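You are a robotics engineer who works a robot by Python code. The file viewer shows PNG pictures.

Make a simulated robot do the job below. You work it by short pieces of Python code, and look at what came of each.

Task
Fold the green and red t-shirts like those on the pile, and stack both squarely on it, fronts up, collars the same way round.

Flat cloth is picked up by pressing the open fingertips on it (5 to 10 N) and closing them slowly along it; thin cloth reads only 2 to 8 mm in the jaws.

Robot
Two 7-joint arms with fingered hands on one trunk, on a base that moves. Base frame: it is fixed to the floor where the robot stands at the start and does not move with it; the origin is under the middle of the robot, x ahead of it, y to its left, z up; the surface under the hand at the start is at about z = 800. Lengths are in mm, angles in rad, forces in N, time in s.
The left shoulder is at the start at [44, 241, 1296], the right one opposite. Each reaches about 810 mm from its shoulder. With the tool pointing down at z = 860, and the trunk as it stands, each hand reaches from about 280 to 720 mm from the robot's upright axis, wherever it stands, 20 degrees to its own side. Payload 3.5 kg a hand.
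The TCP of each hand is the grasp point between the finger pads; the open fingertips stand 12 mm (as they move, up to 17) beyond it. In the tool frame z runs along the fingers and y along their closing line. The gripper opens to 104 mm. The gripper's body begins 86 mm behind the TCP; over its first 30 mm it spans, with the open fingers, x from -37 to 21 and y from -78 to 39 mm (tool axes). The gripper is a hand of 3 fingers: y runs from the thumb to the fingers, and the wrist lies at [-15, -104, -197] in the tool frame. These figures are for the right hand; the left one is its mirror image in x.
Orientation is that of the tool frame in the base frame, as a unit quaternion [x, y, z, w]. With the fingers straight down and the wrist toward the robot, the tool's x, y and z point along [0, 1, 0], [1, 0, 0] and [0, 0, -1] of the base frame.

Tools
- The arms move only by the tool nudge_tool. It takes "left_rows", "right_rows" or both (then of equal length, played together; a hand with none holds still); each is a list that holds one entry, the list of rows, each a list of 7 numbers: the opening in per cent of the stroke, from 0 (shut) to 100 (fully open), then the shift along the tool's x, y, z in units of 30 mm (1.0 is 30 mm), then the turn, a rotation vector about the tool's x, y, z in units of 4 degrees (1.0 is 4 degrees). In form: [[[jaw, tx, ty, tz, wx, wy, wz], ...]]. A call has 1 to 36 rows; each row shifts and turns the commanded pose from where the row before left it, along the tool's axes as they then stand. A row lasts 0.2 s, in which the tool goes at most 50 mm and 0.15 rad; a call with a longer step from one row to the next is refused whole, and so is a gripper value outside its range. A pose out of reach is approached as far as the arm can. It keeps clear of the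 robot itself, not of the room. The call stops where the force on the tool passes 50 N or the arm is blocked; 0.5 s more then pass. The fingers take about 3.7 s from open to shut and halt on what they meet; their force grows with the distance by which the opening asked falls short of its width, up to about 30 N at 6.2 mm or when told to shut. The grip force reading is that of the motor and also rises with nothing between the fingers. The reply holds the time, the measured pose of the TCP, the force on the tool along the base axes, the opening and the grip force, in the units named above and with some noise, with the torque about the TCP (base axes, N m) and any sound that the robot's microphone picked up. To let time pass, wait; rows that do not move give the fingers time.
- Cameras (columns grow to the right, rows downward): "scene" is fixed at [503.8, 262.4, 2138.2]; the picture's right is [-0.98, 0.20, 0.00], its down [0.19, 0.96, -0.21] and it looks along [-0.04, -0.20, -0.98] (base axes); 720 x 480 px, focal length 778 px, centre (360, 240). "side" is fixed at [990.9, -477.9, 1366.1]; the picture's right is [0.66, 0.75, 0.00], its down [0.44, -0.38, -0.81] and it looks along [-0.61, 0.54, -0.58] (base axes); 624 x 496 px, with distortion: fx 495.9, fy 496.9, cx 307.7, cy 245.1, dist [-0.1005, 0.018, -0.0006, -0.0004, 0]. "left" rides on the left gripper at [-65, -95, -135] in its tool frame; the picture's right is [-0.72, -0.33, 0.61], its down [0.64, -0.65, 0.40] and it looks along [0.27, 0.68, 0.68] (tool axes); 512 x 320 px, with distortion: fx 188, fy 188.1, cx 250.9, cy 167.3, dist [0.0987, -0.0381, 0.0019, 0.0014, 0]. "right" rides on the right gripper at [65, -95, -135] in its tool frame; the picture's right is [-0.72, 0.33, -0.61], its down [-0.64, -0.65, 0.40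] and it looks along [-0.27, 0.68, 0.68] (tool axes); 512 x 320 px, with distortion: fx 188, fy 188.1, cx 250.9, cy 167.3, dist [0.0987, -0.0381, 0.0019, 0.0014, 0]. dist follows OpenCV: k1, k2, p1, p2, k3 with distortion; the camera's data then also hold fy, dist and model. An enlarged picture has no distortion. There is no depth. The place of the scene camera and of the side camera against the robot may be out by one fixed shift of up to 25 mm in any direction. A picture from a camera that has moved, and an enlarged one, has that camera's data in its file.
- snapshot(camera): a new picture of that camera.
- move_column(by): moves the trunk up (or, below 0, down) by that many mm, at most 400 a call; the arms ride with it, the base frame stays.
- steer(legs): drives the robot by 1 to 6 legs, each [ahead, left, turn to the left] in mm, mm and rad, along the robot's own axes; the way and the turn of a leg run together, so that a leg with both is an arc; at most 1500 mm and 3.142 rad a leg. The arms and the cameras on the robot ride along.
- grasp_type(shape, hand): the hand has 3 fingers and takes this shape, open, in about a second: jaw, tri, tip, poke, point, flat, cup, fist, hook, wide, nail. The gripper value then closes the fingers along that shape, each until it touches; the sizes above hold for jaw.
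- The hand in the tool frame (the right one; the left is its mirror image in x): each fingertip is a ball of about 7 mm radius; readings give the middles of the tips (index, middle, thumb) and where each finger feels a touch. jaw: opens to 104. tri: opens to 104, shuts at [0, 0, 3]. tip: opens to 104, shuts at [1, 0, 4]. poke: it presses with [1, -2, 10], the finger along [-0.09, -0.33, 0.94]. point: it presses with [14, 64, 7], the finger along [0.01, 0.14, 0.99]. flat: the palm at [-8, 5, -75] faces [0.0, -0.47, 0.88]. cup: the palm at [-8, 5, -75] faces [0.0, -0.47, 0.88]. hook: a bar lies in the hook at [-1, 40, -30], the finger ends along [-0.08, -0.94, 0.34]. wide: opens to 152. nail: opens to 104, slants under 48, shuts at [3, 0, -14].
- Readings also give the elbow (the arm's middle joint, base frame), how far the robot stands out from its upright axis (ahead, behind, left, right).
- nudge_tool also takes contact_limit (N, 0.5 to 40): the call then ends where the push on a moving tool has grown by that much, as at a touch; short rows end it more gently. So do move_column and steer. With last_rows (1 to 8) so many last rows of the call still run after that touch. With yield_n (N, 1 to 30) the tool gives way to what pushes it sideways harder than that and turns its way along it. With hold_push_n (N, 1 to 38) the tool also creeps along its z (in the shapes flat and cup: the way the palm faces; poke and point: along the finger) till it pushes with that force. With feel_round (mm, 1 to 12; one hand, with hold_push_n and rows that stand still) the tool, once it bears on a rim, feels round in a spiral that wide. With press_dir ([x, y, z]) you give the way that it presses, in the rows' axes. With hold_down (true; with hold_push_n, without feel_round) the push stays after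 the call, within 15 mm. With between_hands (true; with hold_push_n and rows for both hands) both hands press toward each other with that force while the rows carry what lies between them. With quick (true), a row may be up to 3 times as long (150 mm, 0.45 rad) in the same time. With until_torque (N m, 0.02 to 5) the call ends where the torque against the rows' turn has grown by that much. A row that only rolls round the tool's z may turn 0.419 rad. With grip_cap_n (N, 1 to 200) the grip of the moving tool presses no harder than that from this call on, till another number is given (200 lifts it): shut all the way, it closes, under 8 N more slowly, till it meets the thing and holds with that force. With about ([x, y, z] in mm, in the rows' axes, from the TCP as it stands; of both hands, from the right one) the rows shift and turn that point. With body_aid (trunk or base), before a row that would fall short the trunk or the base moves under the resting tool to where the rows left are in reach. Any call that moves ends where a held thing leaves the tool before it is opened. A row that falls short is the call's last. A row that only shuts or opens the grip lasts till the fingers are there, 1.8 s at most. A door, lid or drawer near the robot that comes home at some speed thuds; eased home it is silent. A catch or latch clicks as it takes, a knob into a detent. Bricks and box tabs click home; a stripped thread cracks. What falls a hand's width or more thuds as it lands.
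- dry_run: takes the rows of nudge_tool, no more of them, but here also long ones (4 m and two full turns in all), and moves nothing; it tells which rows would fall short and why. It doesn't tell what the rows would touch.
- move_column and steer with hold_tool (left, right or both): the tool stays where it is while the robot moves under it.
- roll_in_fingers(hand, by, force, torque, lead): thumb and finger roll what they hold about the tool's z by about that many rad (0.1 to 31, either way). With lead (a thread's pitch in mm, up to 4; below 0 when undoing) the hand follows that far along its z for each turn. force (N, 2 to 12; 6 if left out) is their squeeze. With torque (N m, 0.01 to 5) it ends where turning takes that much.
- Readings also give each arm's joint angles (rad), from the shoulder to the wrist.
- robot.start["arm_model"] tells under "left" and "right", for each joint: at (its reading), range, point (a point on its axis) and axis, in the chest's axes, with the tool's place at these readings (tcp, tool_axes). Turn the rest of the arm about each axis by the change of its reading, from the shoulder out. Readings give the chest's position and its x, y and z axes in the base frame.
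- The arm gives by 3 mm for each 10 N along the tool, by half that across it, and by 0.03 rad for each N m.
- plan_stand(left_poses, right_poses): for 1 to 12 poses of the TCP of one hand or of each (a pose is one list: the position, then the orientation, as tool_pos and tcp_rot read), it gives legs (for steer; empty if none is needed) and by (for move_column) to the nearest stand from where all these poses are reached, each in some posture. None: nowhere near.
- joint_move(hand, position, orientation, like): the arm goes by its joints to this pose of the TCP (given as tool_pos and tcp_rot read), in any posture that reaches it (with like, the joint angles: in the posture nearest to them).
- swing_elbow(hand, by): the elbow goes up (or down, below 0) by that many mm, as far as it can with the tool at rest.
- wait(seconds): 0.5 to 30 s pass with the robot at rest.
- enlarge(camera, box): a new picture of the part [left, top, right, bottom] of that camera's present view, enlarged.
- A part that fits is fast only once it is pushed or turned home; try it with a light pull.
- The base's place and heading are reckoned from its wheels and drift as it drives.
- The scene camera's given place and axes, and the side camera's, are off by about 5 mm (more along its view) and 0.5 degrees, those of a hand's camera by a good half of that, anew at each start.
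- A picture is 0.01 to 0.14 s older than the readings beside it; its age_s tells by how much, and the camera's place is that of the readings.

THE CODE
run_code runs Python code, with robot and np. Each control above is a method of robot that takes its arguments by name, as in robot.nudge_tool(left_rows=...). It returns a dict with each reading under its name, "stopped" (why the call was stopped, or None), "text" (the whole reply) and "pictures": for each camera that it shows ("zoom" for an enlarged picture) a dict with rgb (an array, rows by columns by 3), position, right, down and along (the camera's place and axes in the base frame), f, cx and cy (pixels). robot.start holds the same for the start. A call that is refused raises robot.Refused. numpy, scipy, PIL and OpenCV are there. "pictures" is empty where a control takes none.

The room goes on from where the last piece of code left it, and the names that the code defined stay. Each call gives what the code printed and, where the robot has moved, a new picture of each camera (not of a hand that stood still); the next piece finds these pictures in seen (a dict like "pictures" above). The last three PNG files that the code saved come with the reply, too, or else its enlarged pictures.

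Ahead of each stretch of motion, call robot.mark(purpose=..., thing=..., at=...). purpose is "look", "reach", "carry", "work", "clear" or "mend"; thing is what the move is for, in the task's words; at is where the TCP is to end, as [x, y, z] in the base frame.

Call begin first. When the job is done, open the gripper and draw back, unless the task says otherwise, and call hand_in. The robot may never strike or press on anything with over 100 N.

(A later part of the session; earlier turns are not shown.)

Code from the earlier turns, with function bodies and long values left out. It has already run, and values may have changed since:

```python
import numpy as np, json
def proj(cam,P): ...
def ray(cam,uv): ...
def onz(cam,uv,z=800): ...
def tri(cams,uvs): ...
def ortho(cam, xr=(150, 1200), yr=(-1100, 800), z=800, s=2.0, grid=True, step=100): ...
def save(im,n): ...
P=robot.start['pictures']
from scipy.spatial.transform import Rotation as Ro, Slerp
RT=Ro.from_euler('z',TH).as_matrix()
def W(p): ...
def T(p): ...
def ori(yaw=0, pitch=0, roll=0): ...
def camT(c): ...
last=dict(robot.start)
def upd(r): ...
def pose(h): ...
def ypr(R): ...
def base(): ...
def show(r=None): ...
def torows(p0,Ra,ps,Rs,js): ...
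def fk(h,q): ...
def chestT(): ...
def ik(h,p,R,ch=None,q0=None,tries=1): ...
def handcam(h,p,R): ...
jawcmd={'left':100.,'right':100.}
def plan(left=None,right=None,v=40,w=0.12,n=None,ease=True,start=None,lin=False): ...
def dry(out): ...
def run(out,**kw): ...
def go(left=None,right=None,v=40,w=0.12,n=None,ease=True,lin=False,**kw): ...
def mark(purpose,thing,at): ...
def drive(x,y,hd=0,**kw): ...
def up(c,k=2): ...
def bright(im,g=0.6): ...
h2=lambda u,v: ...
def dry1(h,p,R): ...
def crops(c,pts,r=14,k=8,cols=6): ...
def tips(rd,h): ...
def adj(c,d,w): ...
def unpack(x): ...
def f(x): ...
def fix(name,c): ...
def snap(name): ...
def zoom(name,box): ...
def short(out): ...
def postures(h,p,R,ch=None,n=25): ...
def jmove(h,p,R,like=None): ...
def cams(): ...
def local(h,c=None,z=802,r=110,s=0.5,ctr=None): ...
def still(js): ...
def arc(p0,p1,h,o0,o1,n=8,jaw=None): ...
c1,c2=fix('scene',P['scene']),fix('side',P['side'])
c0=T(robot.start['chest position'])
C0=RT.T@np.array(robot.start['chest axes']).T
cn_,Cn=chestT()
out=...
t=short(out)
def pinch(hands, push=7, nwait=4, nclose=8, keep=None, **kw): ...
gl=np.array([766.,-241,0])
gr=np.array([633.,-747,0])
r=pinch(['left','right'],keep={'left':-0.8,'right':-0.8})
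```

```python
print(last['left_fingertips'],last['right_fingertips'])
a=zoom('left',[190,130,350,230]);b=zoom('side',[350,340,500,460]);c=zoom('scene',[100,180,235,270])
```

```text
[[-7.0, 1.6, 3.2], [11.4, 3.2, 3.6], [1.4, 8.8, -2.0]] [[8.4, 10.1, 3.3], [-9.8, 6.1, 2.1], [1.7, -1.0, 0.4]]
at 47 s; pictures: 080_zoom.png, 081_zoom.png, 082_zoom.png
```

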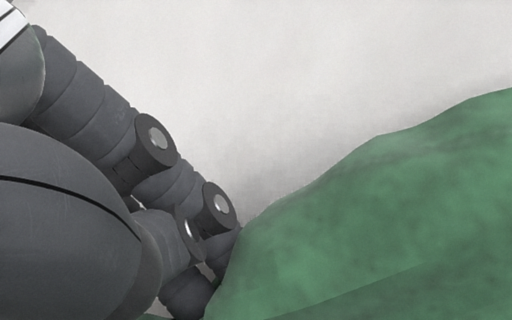

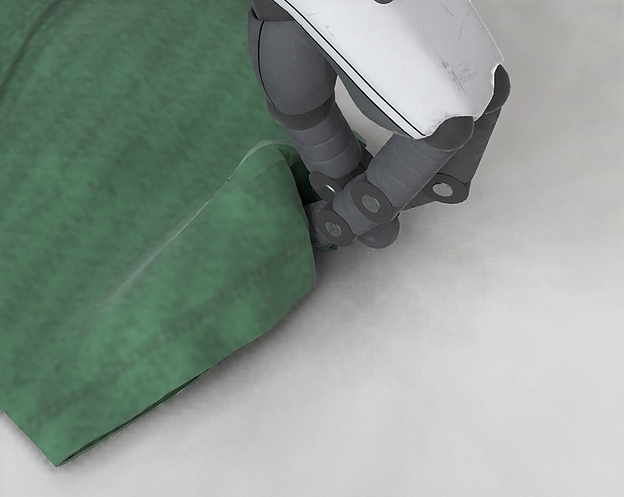

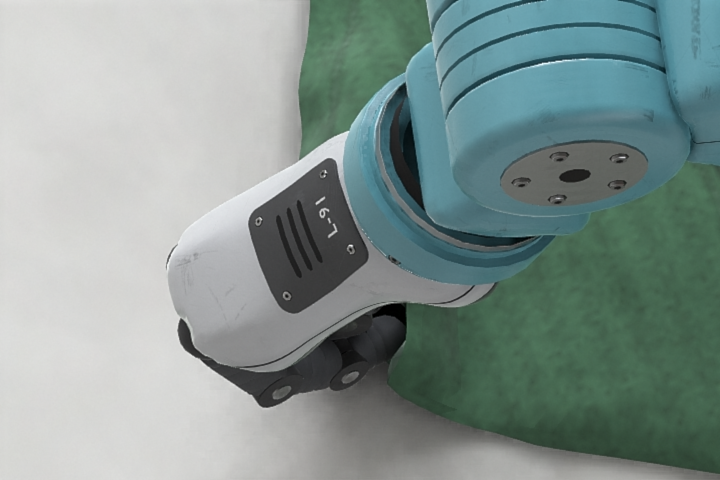

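```python
mark('mend','green t-shirt: far sleeve',[750,-243,815])
r=go(left=[([756,-242,824],ori(0),14),([754,-242,842],ori(0,-2),42)],n=8);show(r)
save(np.hstack([local('left'),local('left',snap('side'))]),'a.png')
```

```text
stopped: None
left [ 753.18 -241.03  837.2 ] ypr [-0.16 -2.52  0.04] F [-0.51  0.01 -0.5 ] w 14.9 gf 0.1 elbow [ 386.03 -177.77  990.  ]
right [ 622.86 -746.29  812.4 ] ypr [0.16 0.56 0.59] F [-0.16  0.65  3.3 ] w 1.8 gf 30.0 elbow [ 276.04 -903.55  977.  ]
t 49.2 base [  -3.3  -444.81] -0.14 chest [  81.81 -444.12 1096.8 ] [0.949, 0.215, -0.231]
at 49 s; pictures: scene, left, side, a.png
```

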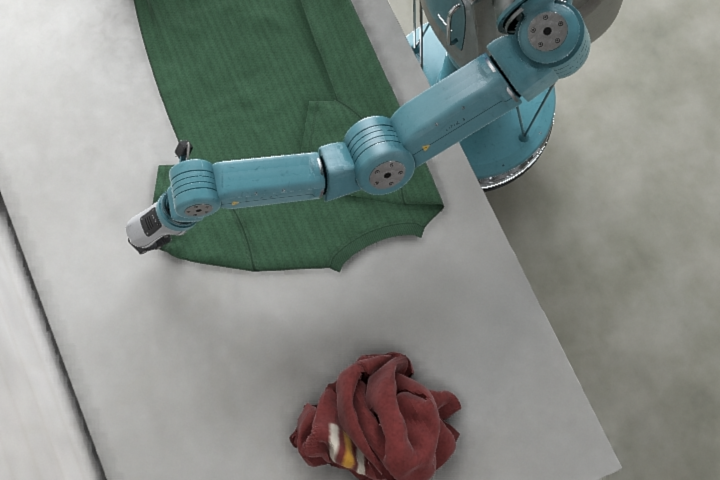

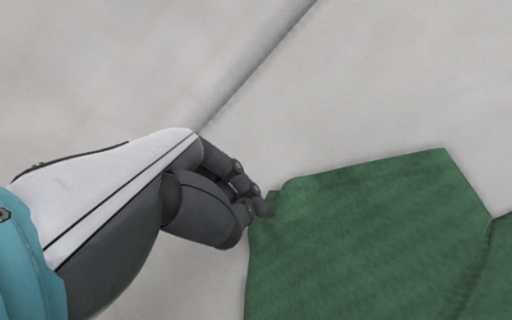

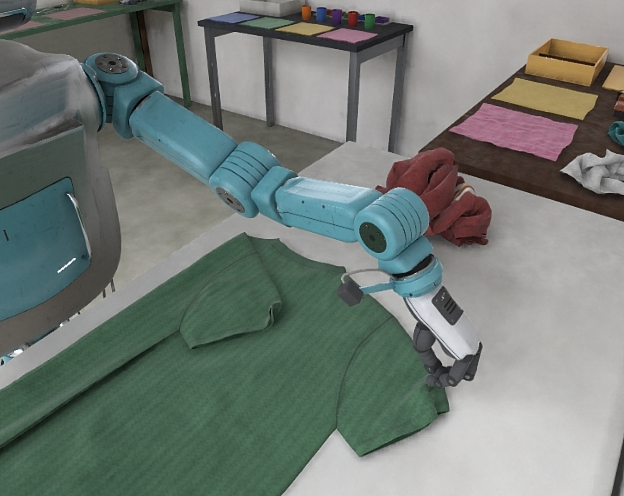

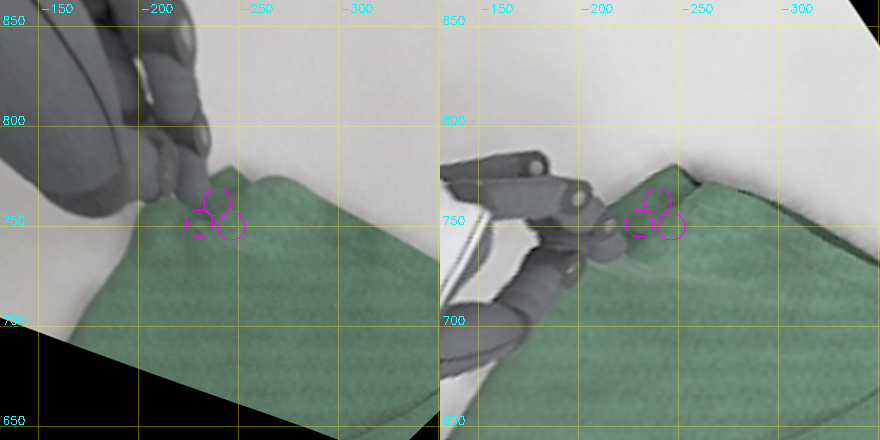

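```python
print(last['left_fingertips'])
r=run({'left':still([70])});show(r);print(last['left_fingertips'])
b=zoom('side',[380,320,500,420])
```

```text
[[-5.8, -3.3, -3.8], [10.4, -2.4, -8.8], [1.2, 8.5, -7.7]]
stopped: None
left [ 753.28 -241.05  837.1 ] ypr [-0.16 -2.52  0.04] F [ 0.05 -0.22 -0.6 ] w 71.0 gf 0.2 elbow [ 386.03 -177.77  990.  ]
right [ 622.86 -746.29  812.4 ] ypr [0.16 0.56 0.59] F [-0.45  0.72  3.5 ] w 1.8 gf 29.8 elbow [ 276.04 -903.55  977.  ]
t 50.9 base [  -3.3  -444.81] -0.14 chest [  81.83 -444.02 1096.8 ] [0.949, 0.215, -0.231]
[[-6.0, 42.3, 3.7], [11.2, 43.7, 4.3], [-0.1, -44.8, 2.1]]
at 51 s; pictures: scene, left, side, 088_zoom.png
```

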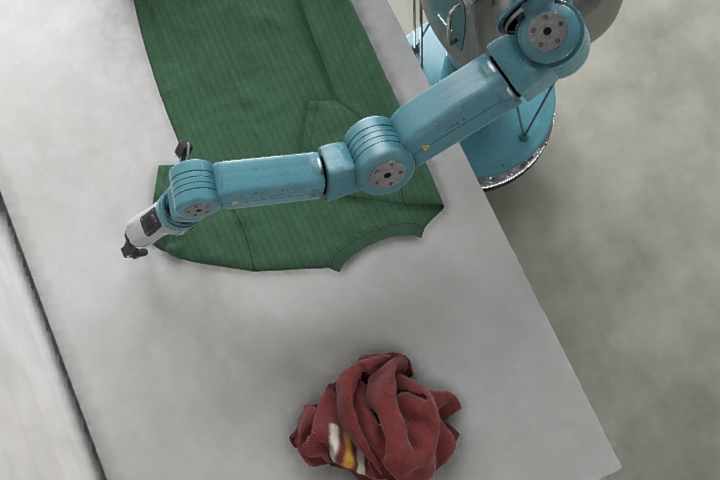

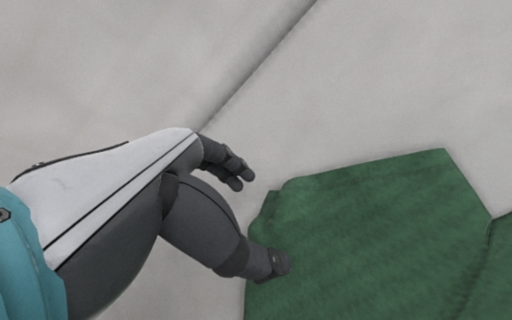

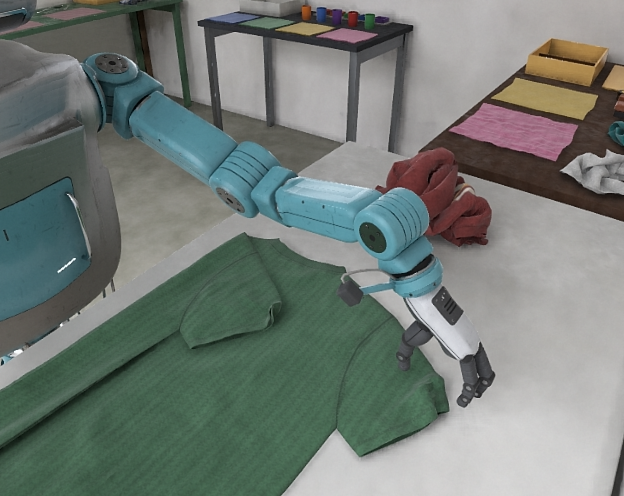

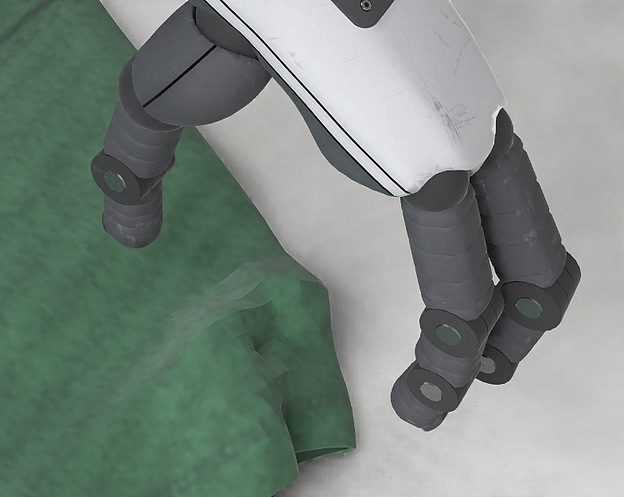

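```python
r=go(left=[([740,-243,828],ori(0,-2),46),([738,-243,816],ori(0,-2),40)],n=7)
r=pinch(['left'],push=6,keep={'left':-0.5},grip_cap_n=14);print(last['left_fingertips'],last['right_fingertips'])
b=zoom('side',[360,320,480,420])
```

```text
stopped: None
left [ 738.5  -243.31  814.  ] ypr [-0.16 -1.49 -0.16] F [-0.54  0.33  5.4 ] w 40.1 gf 0.0 elbow [ 371.78 -168.35  959.  ]
right [ 622.74 -746.36  812.4 ] ypr [0.16 0.72 0.57] F [0.44 1.03 3.1 ] w 1.8 gf 29.8 elbow [ 276.04 -903.55  977.  ]
t 54.2 base [  -3.4  -444.79] -0.14 chest [  81.28 -444.2  1096.9 ] [0.949, 0.216, -0.23]
stopped: None
left [ 729.51 -243.6   812.3 ] ypr [-0.16 -1.49 -0.16] F [1.3  0.32 7.8 ] w 9.4 gf 14.0 elbow [ 365.85 -162.89  949.  ]
right [ 622.74 -746.36  812.5 ] ypr [0.16 0.72 0.57] F [0.33 0.54 2.8 ] w 1.8 gf 30.0 elbow [ 276.04 -903.55  977.  ]
t 56.8 base [  -3.3  -444.81] -0.14 chest [  81.38 -444.22 1096.9 ] [0.949, 0.216, -0.23]
[[-6.3, 9.0, 3.4], [11.1, 8.0, 1.2], [-1.0, -5.8, 1.2]] [[5.1, 10.4, 3.4], [-11.9, 4.7, 1.9], [0.5, -0.9, 0.5]]
at 57 s; pictures: scene, left, side, 093_zoom.png
```

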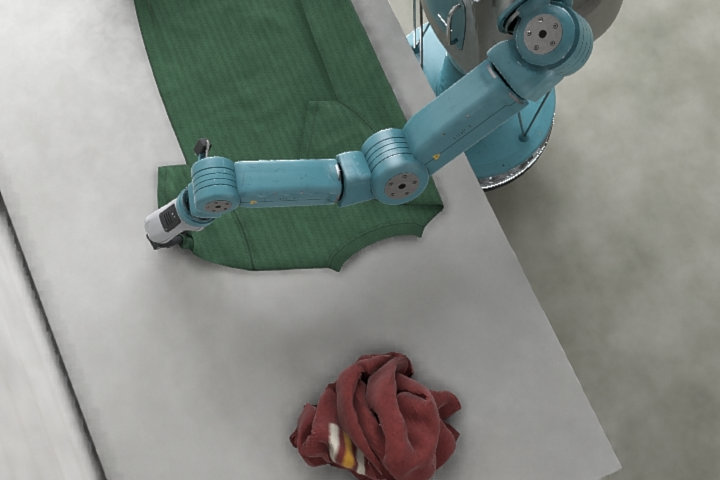

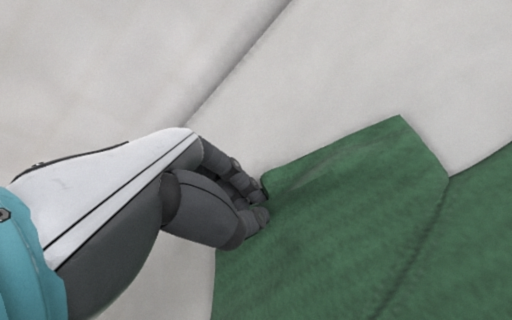

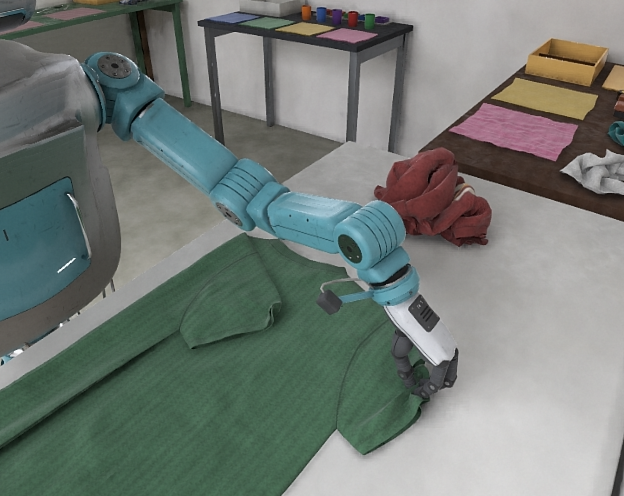

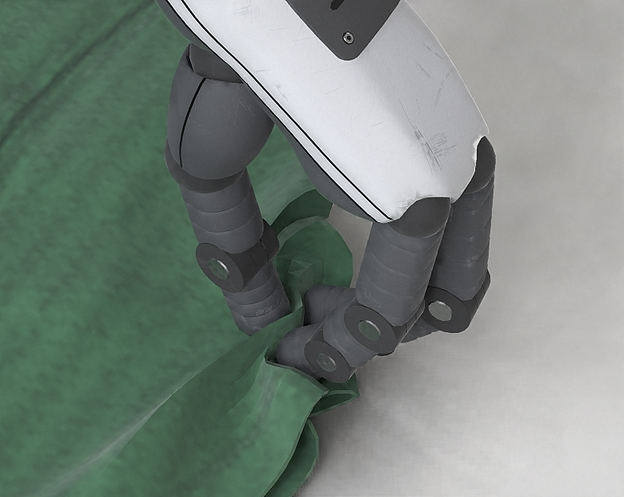

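```python
pl,pr=pose('left')[0],pose('right')[0]
el=np.array([392,-243,829.]);er=np.array([486,-746,822.])
La=arc(pl,el,125,(0,0,0),(0,25,0));Ra=arc(pr,er,45,(0,0,0),(0,35,0))
out,ps=plan(left=La[:3]+[([600,-243,942],ori(0,11),None)],right=Ra[:4],v=24,w=0.08)
t=short(out);print(len(out['left']),t)
if 'fall short' not in t:
    mark('work','green t-shirt: fold far side',el)
    r=run(out,grip_cap_n=16);show(r)
    if not r['stopped']:
        b=base();r=drive(b[0]-90,b[1],np.degrees(b[2]),hold_tool='right');show(r)
        out,ps=plan(left=[([490,-243,936],ori(0,15),None)]+La[5:],right=Ra[4:],v=24,w=0.08)
        t=short(out);print(len(out['left']),t)
```

```text
11 every row is in reach
stopped: None
left [ 599.7 -243.7  937.6] ypr [ 0.3  10.63  0.08] F [ 0.64 -0.35 -0.2 ] w 4.3 gf 15.9 elbow [ 319.68 -109.21  903.  ]
right [ 554.87 -746.6   861.1 ] ypr [ 0.02 16.88  0.22] F [-0.24 -0.15  0.3 ] w 0.1 gf 16.0 elbow [ 197.04 -957.25 1001.  ]
t 59.6 base [  -3.3  -444.81] -0.14 chest [  82.2  -444.21 1096.7 ] [0.949, 0.215, -0.232]
stopped: None
left [ 509.79 -245.24  937.8 ] ypr [ 0.21 10.63  0.08] F [ 0.4 -0.5  0.1] w 4.3 gf 16.0 elbow [ 230.19 -110.23  903.  ]
right [ 552.83 -747.46  860.7 ] ypr [-0.12 17.27  0.11] F [-0.39  0.09  0.6 ] w 0.1 gf 15.8 elbow [ 165.96 -918.32  978.  ]
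t 61.9 base [ -88.91 -446.83] -0.48 chest [  -8.52 -444.33 1096.5 ] [0.949, 0.213, -0.231]
10 left hand would fall short: row 8 (row 8: joint 4 at its end (1 is at the shoulder); short by 11.0 mm and 0.017 rad; another posture of the arm reaches the last pose; with body_aid the robot looks for a place from which the rows a
at 62 s; pictures: scene, right, left, side
```

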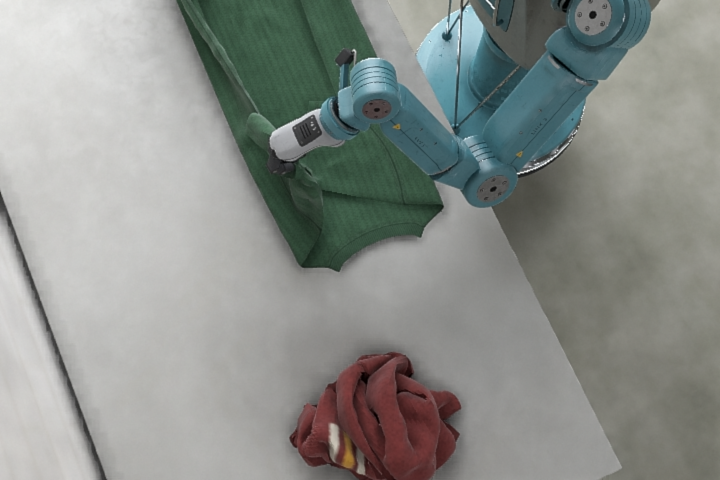

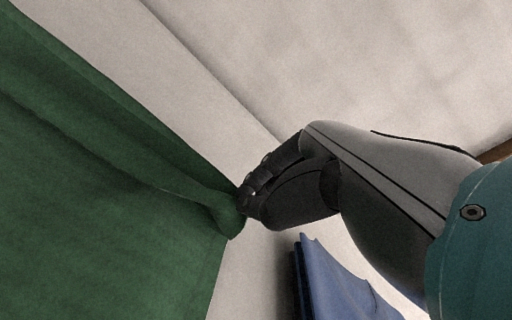

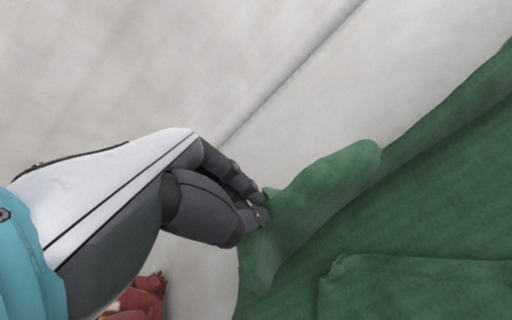

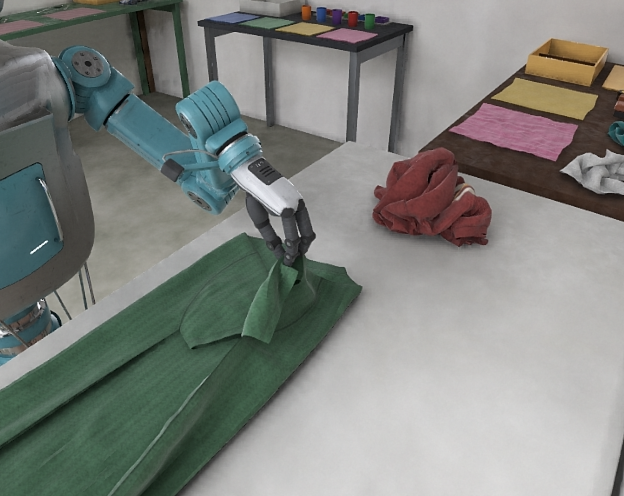

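```python
Lb=[([470,-244,920],ori(0,12),None),([432,-244,890],ori(0,13),None),([404,-244,855],ori(0,15),None),([392,-244,830],ori(0,17),None)]
out,ps=plan(left=Lb,right=Ra[4:],v=22,w=0.08)
t=short(out);print(len(out['left']),t)
def views(xr=(200,750),yr=(-800,0),s=0.8,z=805,which=('scene','right')):
    for i,n in enumerate(which): save(bright(ortho(snap(n),xr,yr,z=z,s=s,step=50),0.7),'v%d.png'%i)
if 'fall short' not in t:
    r=run(out);show(r);views()
```

```text
10 every row is in reach
stopped: None
left [ 391.58 -244.4   830.4 ] ypr [-0.09 17.01 -0.11] F [ 1.11 -0.97  1.  ] w 4.3 gf 15.8 elbow [ 72.35 -64.81 830.  ]
right [ 486.07 -746.    822.4 ] ypr [-0.05 35.01 -0.06] F [-0.97 -1.11  1.6 ] w 0.1 gf 16.1 elbow [  78.67 -945.5   953.  ]
t 65.1 base [ -88.5  -446.82] -0.48 chest [  -7.92 -444.37 1096.5 ] [0.949, 0.213, -0.232]
at 65 s; pictures: scene, right, left, side, v0.png, v1.png
```

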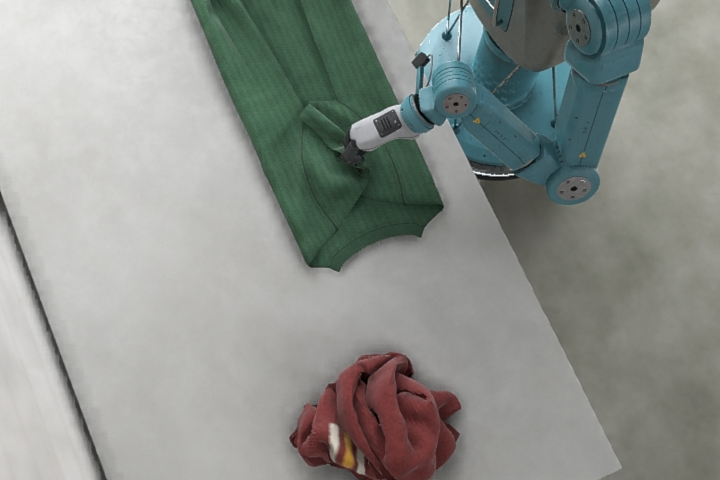

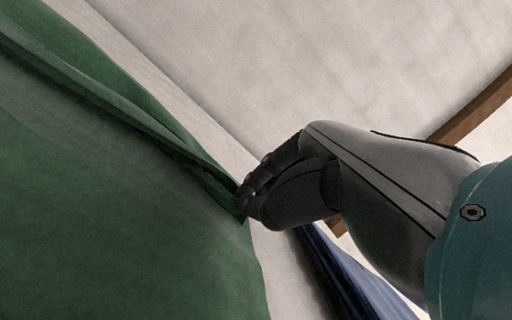

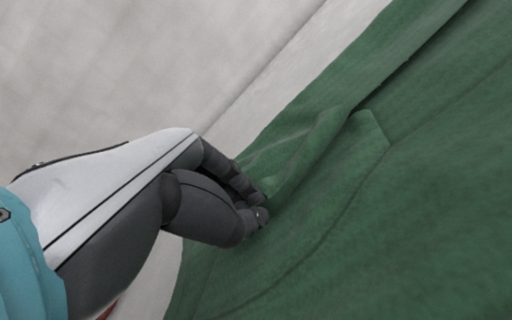

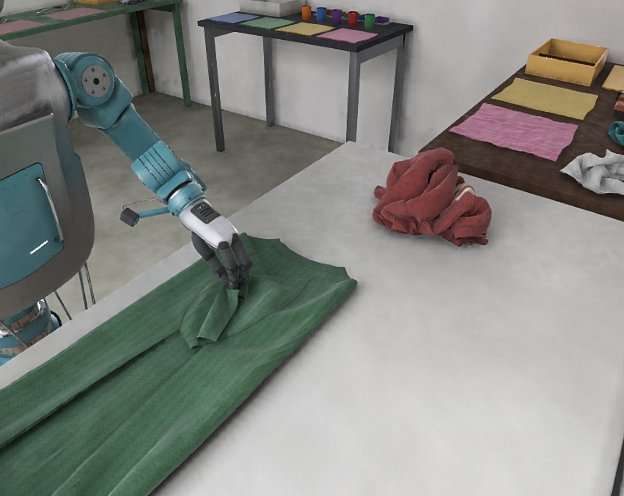

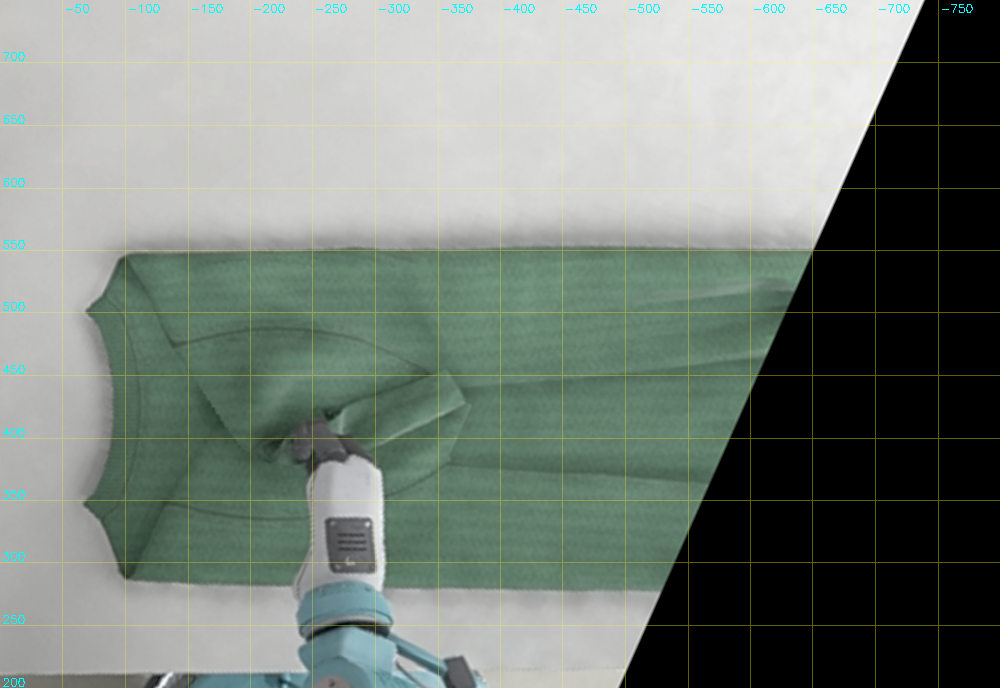

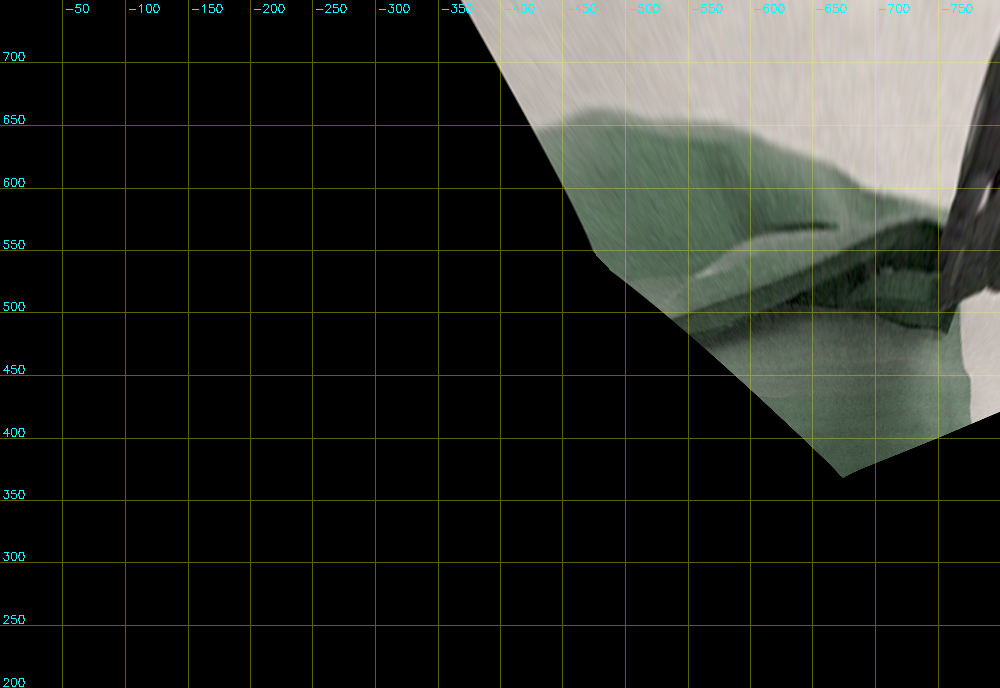

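```python
mark('clear','green t-shirt',[400,-260,930])
r=go(left=[([391,-244,834],None,26)],right=[([484,-746,828],None,24)],n=5,ease=False);show(r)
out,_=plan(left=[([385,-244,855],ori(0,10),34),([440,-290,935],ori(-35,0),42)],right=[([462,-746,850],ori(0,25),32),([400,-700,935],ori(30,0),42)],v=30,w=0.12)
t=short(out);print(t)
if 'fall short' not in t:
    r=run(out);show(r)
    views(which=('scene','left','right'))
```

```text
stopped: None
left [ 391.9  -243.45  833.5 ] ypr [-0.26 16.85 -0.07] F [ 0.54 -0.33  0.8 ] w 24.6 gf 0.1 elbow [ 74.52 -64.28 830.  ]
right [ 484.34 -745.92  827.7 ] ypr [-0.1  34.95 -0.12] F [-0.35 -0.64  1.4 ] w 23.3 gf 0.0 elbow [  78.45 -946.47  956.  ]
t 66.7 base [ -88.5  -446.82] -0.48 chest [  -7.89 -444.27 1096.5 ] [0.949, 0.213, -0.232]
every row is in reach
stopped: None
left [ 440.   -290.08  935.3 ] ypr [-34.93  -0.03   0.16] F [-0.19  0.04  0.  ] w 41.8 gf 0.1 elbow [233.42 -64.81 938.  ]
right [ 399.4  -700.69  934.9 ] ypr [30.06  0.26 -0.01] F [ 1.03 -0.44 -0.2 ] w 42.4 gf 0.1 elbow [ 132.51 -956.82 1037.  ]
t 69.3 base [ -88.5  -446.82] -0.48 chest [  -7.8 -444.3 1096.7] [0.949, 0.213, -0.232]
at 69 s; pictures: scene, right, left, side, v0.png, v1.png, v2.png
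```

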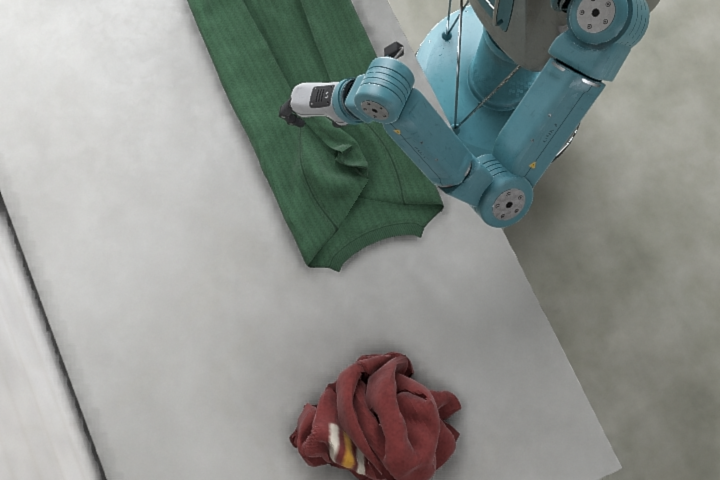

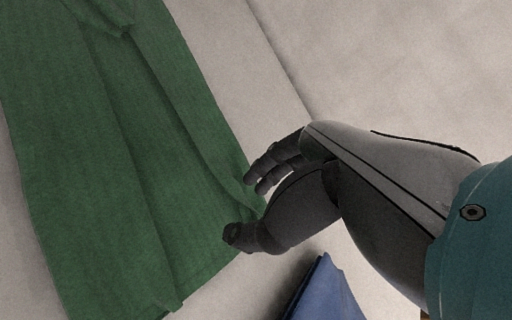

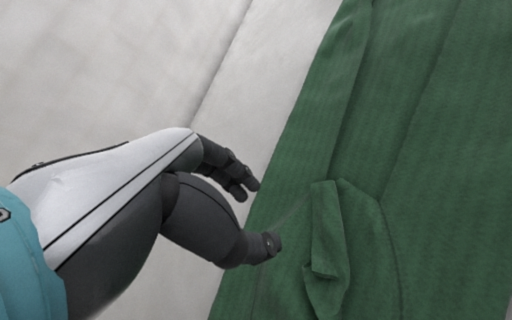

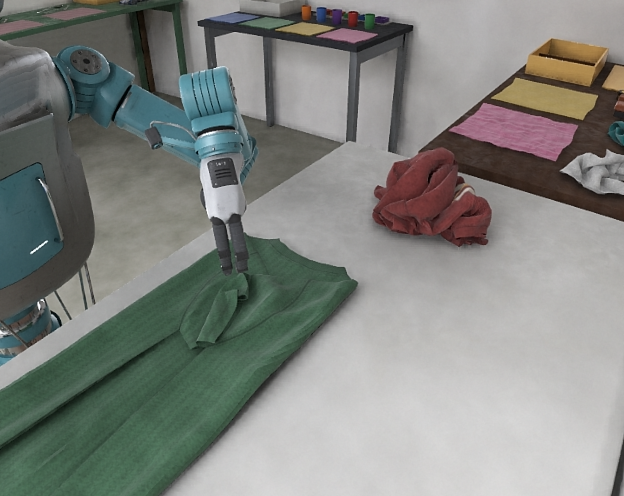

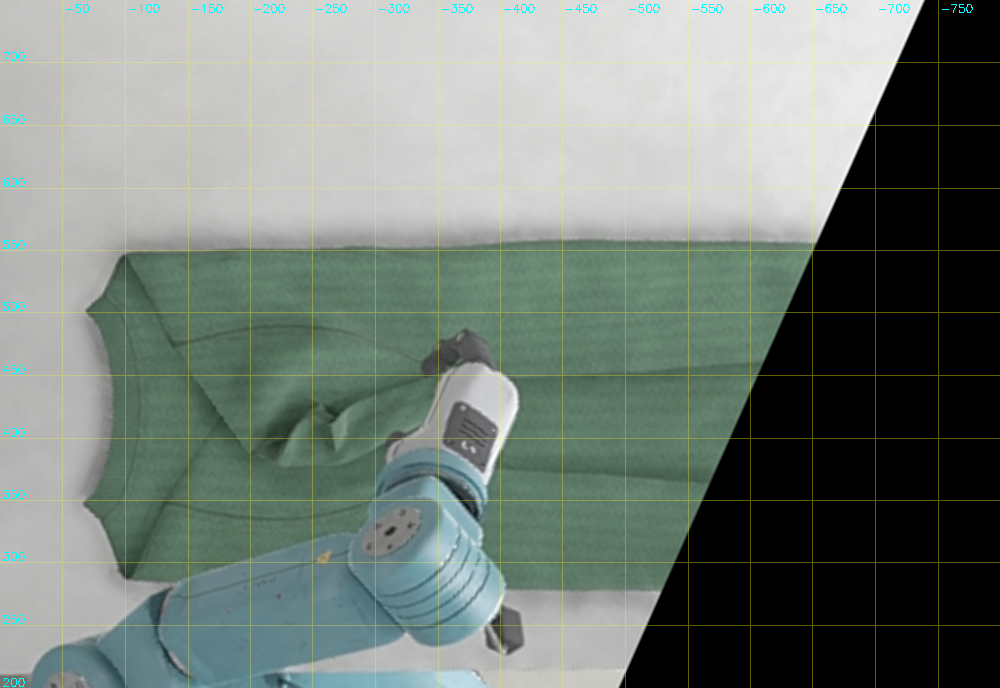

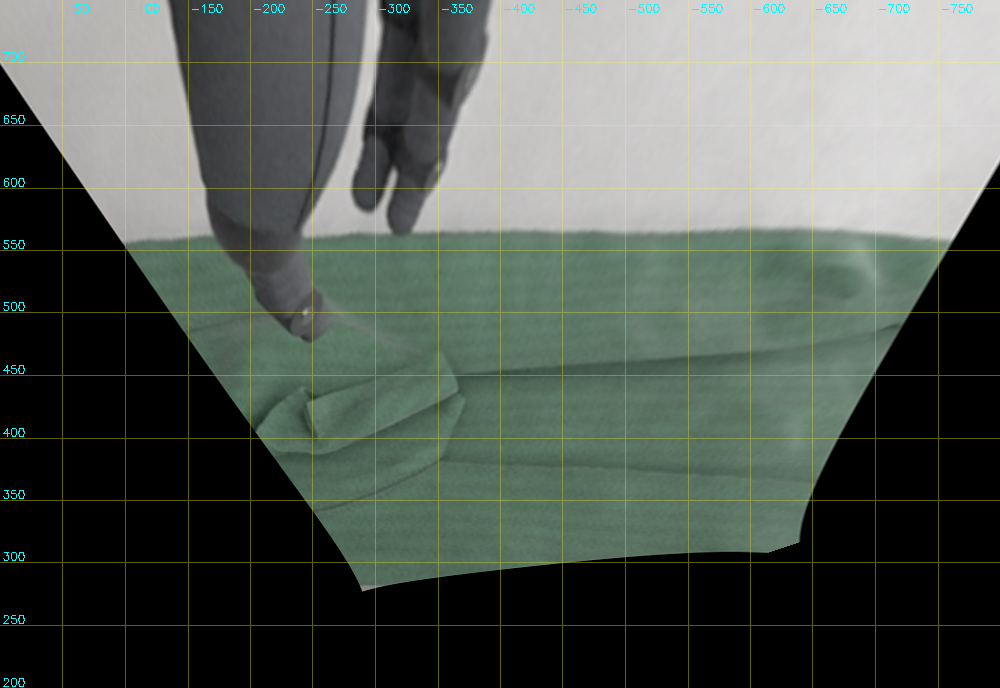

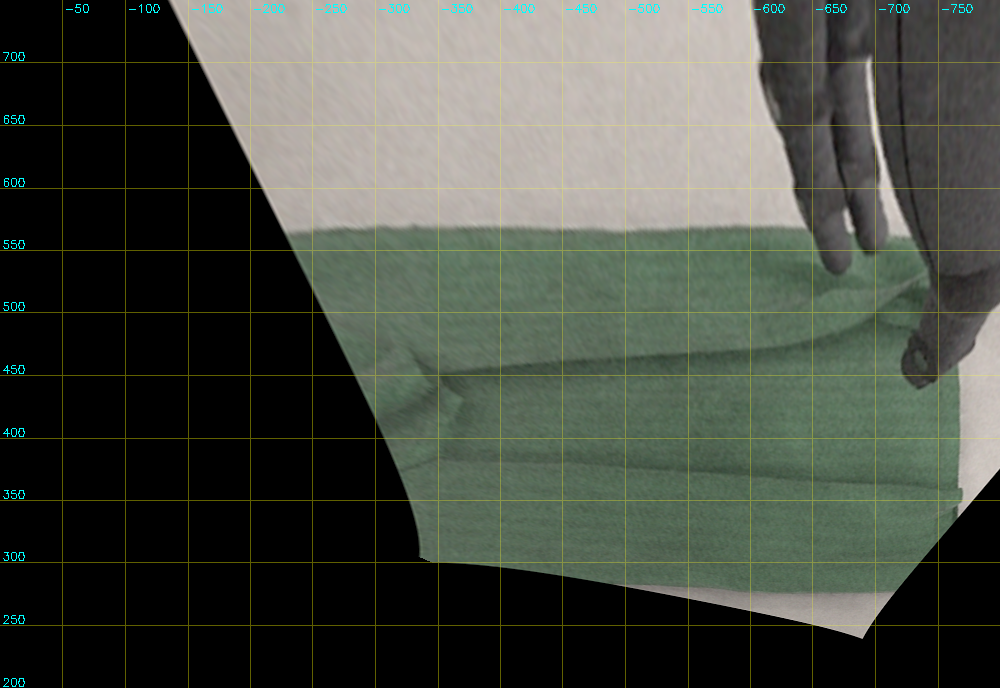

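```python
gl=np.array([533.,-735,0]);gr=np.array([300.,-735,0])
def chest_at(bx,by,hd=0,col=None):
    c,Cm=chestT();b=base()
    Rb=Ro.from_euler('z',b[2]).as_matrix();l=Rb.T@(c-np.r_[b[:2],0]);Cl=Rb.T@Cm
    if col is not None:
        a=0.0659+(-col/200)*0.1665;l=np.array([361*np.sin(a)+2,0,1297.5+col]);Cl=Ro.from_euler('y',a).as_matrix()
    Rn=Ro.from_euler('z',hd,degrees=True).as_matrix()
    return Rn@l+[bx,by,0],Rn@Cl
def test(h,p,o,ch):
    e,q,pts=ik(h,p,ori(*o),ch,tries=4);print(h,np.round(p),o,'err %.1f'%e,q,'elbow',pts[3].round())
ch=chest_at(-75,-680)
test('left',gl+[0,0,812],(-90,0),ch);test('right',gr+[0,0,812],(90,0),ch)
test('left',[533,-610,1020],(-90,10),ch);test('right',[300,-610,1020],(90,-10),ch)
ch=chest_at(-75,-300)
test('left',[525,-146,830],(-90,30),ch);test('right',[308,-146,830],(90,-30),ch);test('right',[308,-146,830],(75,-20),ch)
```

```text
left [ 533. -735.  812.] (-90, 0) err 0.0 [ 1.37 -0.16 -0.65  0.7   1.08 -1.4  -1.04] elbow [ 301. -501.  987.]
right [ 300. -735.  812.] (90, 0) err 0.0 [ 1.11  0.72 -1.1   2.22  1.3  -1.22 -0.26] elbow [  222. -1096.   945.]
left [ 533 -610 1020] (-90, 10) err 0.0 [ 1.57  0.15 -0.46  1.01  1.38 -1.77 -0.86] elbow [ 322. -403. 1047.]
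right [ 300 -610 1020] (90, -10) err 0.0 [ 1.82  0.13 -1.1   1.83  1.63 -1.55  0.15] elbow [ 328. -929. 1108.]
left [ 525 -146  830] (-90, 30) err 0.0 [ 1.09  0.29 -0.19  0.93  1.52 -1.67 -1.41] elbow [262.  25. 923.]
right [ 308 -146  830] (90, -30) err 0.0 [ 1.51 -0.32 -1.4   1.28  1.23 -1.61 -0.01] elbow [ 292. -414. 1017.]
right [ 308 -146  830] (75, -20) err 0.0 [ 1.47 -0.18 -1.39  1.51  1.13 -1.5   0.31] elbow [ 303. -455. 1002.]
at 69 s; pictures: none, as the robot has not moved
```

```python
mark('reach','green t-shirt: hem corners',gl+[0,0,815])
r=drive(-70,-680,0,hold_tool='right');show(r)
out,ps=plan(left=[([515,-680,900],ori(-80,0),42),(gl+[0,0,852],ori(-90,2),42)],right=[([318,-728,900],ori(80,0),42),(gr+[0,0,852],ori(90,2),42)],v=35,w=0.13)
t=short(out);print(t)
if 'fall short' not in t:
    r=run(out);show(r)
    save(np.hstack([local('left',z=806),local('right',z=806)]),'a.png')
```

```text
stopped: None
left [ 456.87 -517.19  935.3 ] ypr [-34.52  -0.03   0.16] F [ 0.25 -0.26  0.  ] w 41.8 gf 0.1 elbow [ 249.78 -293.24  937.  ]
right [ 398.28 -699.3   934.8 ] ypr [29.91  0.26 -0.01] F [-0.28  0.58  0.5 ] w 42.4 gf 0.0 elbow [  303.71 -1015.57  1009.  ]
t 74.7 base [ -71.3  -673.81] -0.02 chest [  10.29 -674.15 1095.9 ] [0.948, 0.218, -0.232]
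every row is in reach
stopped: None
left [ 533.15 -734.85  851.9 ] ypr [-90.06   2.09   0.11] F [-0.16 -0.27 -0.2 ] w 41.8 gf 0.1 elbow [ 316.81 -470.71 1004.  ]
right [ 300.02 -734.53  851.7 ] ypr [89.72  2.07  0.  ] F [ 0.25 -0.26 -0.1 ] w 42.4 gf 0.1 elbow [  230.37 -1098.27   958.  ]
t 77.3 base [ -71.3  -673.81] -0.02 chest [  10.02 -673.99 1096.3 ] [0.948, 0.218, -0.232]
at 77 s; pictures: scene, right, left, side, a.png
```

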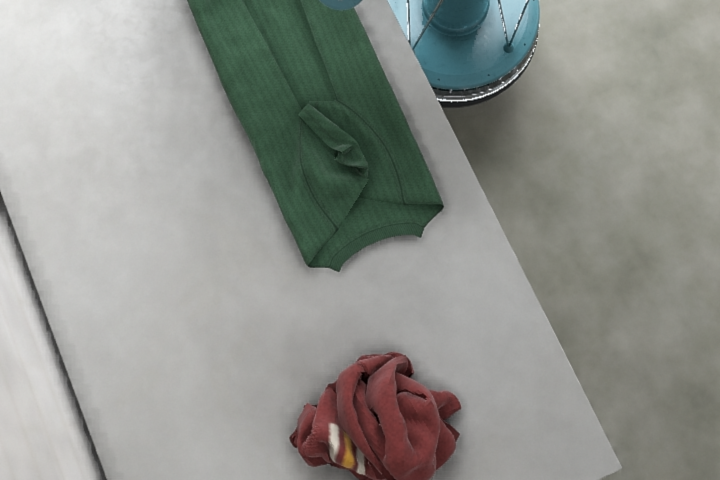

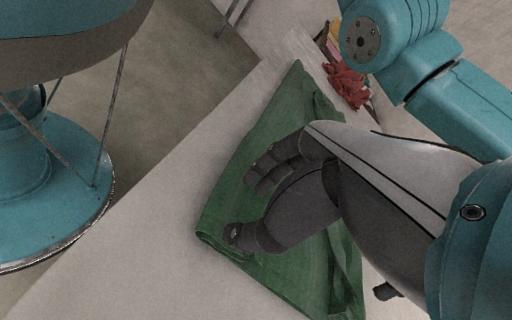

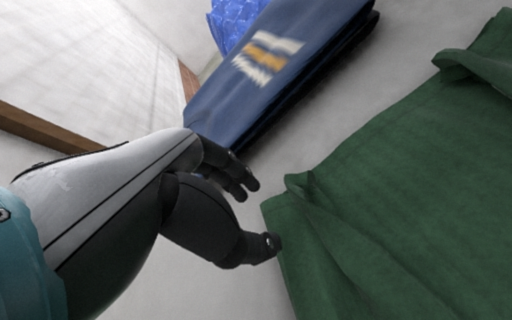

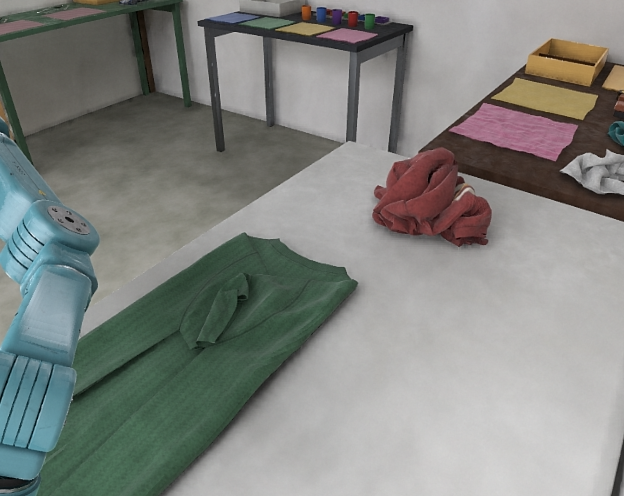

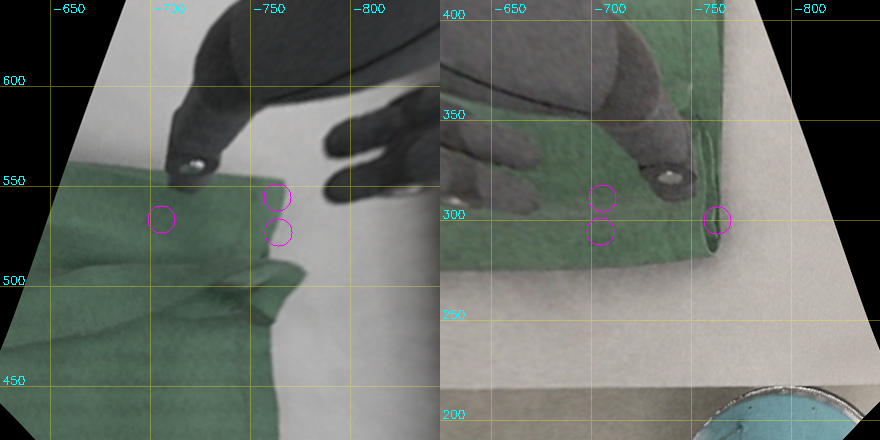

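```python
zp=zoom('left',[170,0,410,150]);save(bright(up(zp),0.5),'a.png')
gl=np.array([531.,-724,0]);gr=np.array([303.,-724,0])
r=go(left=[(gl+[0,0,819],ori(-90,2))],right=[(gr+[0,0,819],ori(90,2))],v=14)
r=pinch(['left','right'],push=7,nwait=6,keep={'left':-0.5,'right':0.5},grip_cap_n=16);print(last['left_fingertips'],last['right_fingertips'])
```

```text
stopped: None
left [ 530.8  -724.97  815.3 ] ypr [-90.06   2.     0.35] F [0.04 0.61 7.1 ] w 44.0 gf 0.1 elbow [ 313.42 -458.65  988.  ]
right [ 302.82 -723.68  816.1 ] ypr [90.19  1.82 -0.21] F [0.69 0.77 7.7 ] w 42.6 gf 0.0 elbow [  226.31 -1089.13   941.  ]
t 80.6 base [ -71.3  -673.81] -0.02 chest [   9.51 -673.97 1096.1 ] [0.948, 0.218, -0.231]
stopped: None
left [ 531.  -716.5  814.1] ypr [-89.93   2.2    0.1 ] F [-0.68 -1.18  7.8 ] w 11.5 gf 16.1 elbow [ 312.81 -452.35  986.  ]
right [ 302.73 -714.23  813.7 ] ypr [90.07  2.18 -0.13] F [ 1.2  -1.92  7.7 ] w 12.2 gf 16.6 elbow [  230.05 -1081.78   937.  ]
t 83.2 base [ -71.3  -673.81] -0.02 chest [   9.25 -674.22 1096.1 ] [0.948, 0.219, -0.231]
[[-7.1, 10.7, 3.2], [11.6, 11.6, 3.7], [-1.3, -5.7, 0.8]] [[6.3, 10.1, 2.6], [-11.0, 10.9, 2.5], [0.7, -7.2, 0.6]]
at 83 s; pictures: scene, right, left, side, a.png
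```

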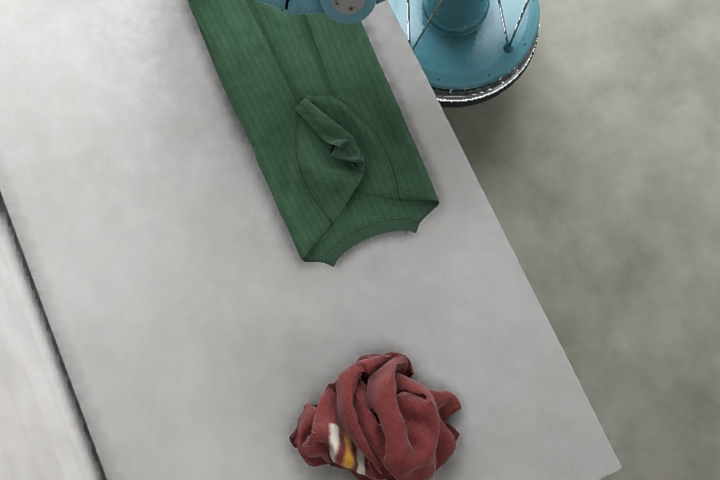

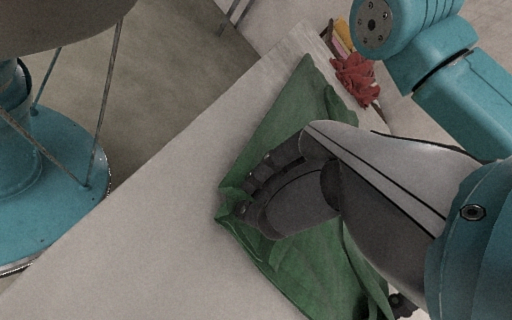

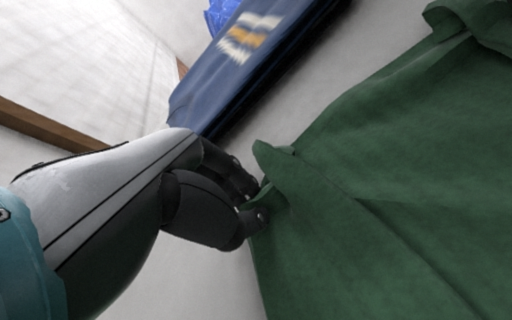

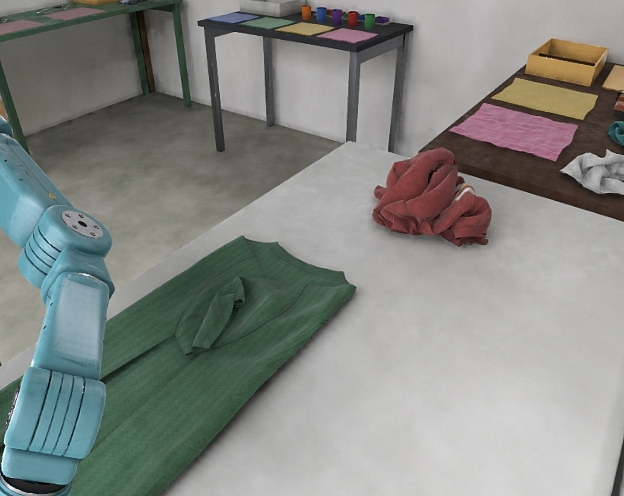

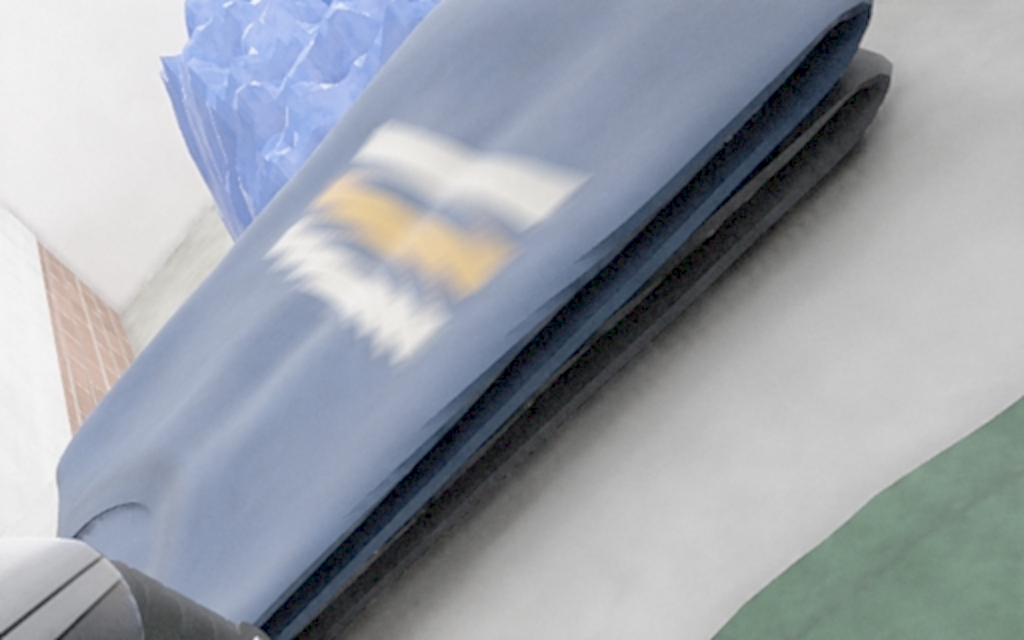

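```python
c=snap('scene')
for uv in [(416,233),(333,266),(439,202),(302,261)]: print(onz(c,np.array(uv,float),804))
mark('work','green t-shirt: fold hem up to the shoulders',[534,-170,835])
Lw=[([531,-708,860],ori(-90,3),None),([532,-672,935],ori(-90,6),None),([532,-605,1015],ori(-90,10),None)]
Rw=[([303,-708,860],ori(90,0),None),([304,-672,935],ori(90,-4),None),([304,-605,1015],ori(90,-8),None)]
out,ps=plan(left=Lw,right=Rw,v=28)
t=short(out);print(t)
if 'fall short' not in t:
    r=run(out);show(r)
```

```text
[350.85 -75.76 804.  ]
[506.58 -80.8  804.  ]
[ 290.56 -110.1   804.  ]
[ 552.25 -110.62  804.  ]
every row is in reach
stopped: None
left [ 532.14 -603.7  1010.8 ] ypr [-89.77   9.46  -0.05] F [-0.23 -0.56 -0.1 ] w 6.4 gf 16.3 elbow [ 322.29 -366.3  1056.  ]
right [ 304.41 -604.01 1011.4 ] ypr [90.12 -8.16  0.36] F [-0.75 -0.14 -0.2 ] w 8.2 gf 16.3 elbow [ 332.35 -917.49 1075.  ]
t 85.8 base [ -71.3  -673.81] -0.02 chest [  10.29 -674.15 1096.3 ] [0.948, 0.218, -0.232]
at 86 s; pictures: scene, right, left, side
```

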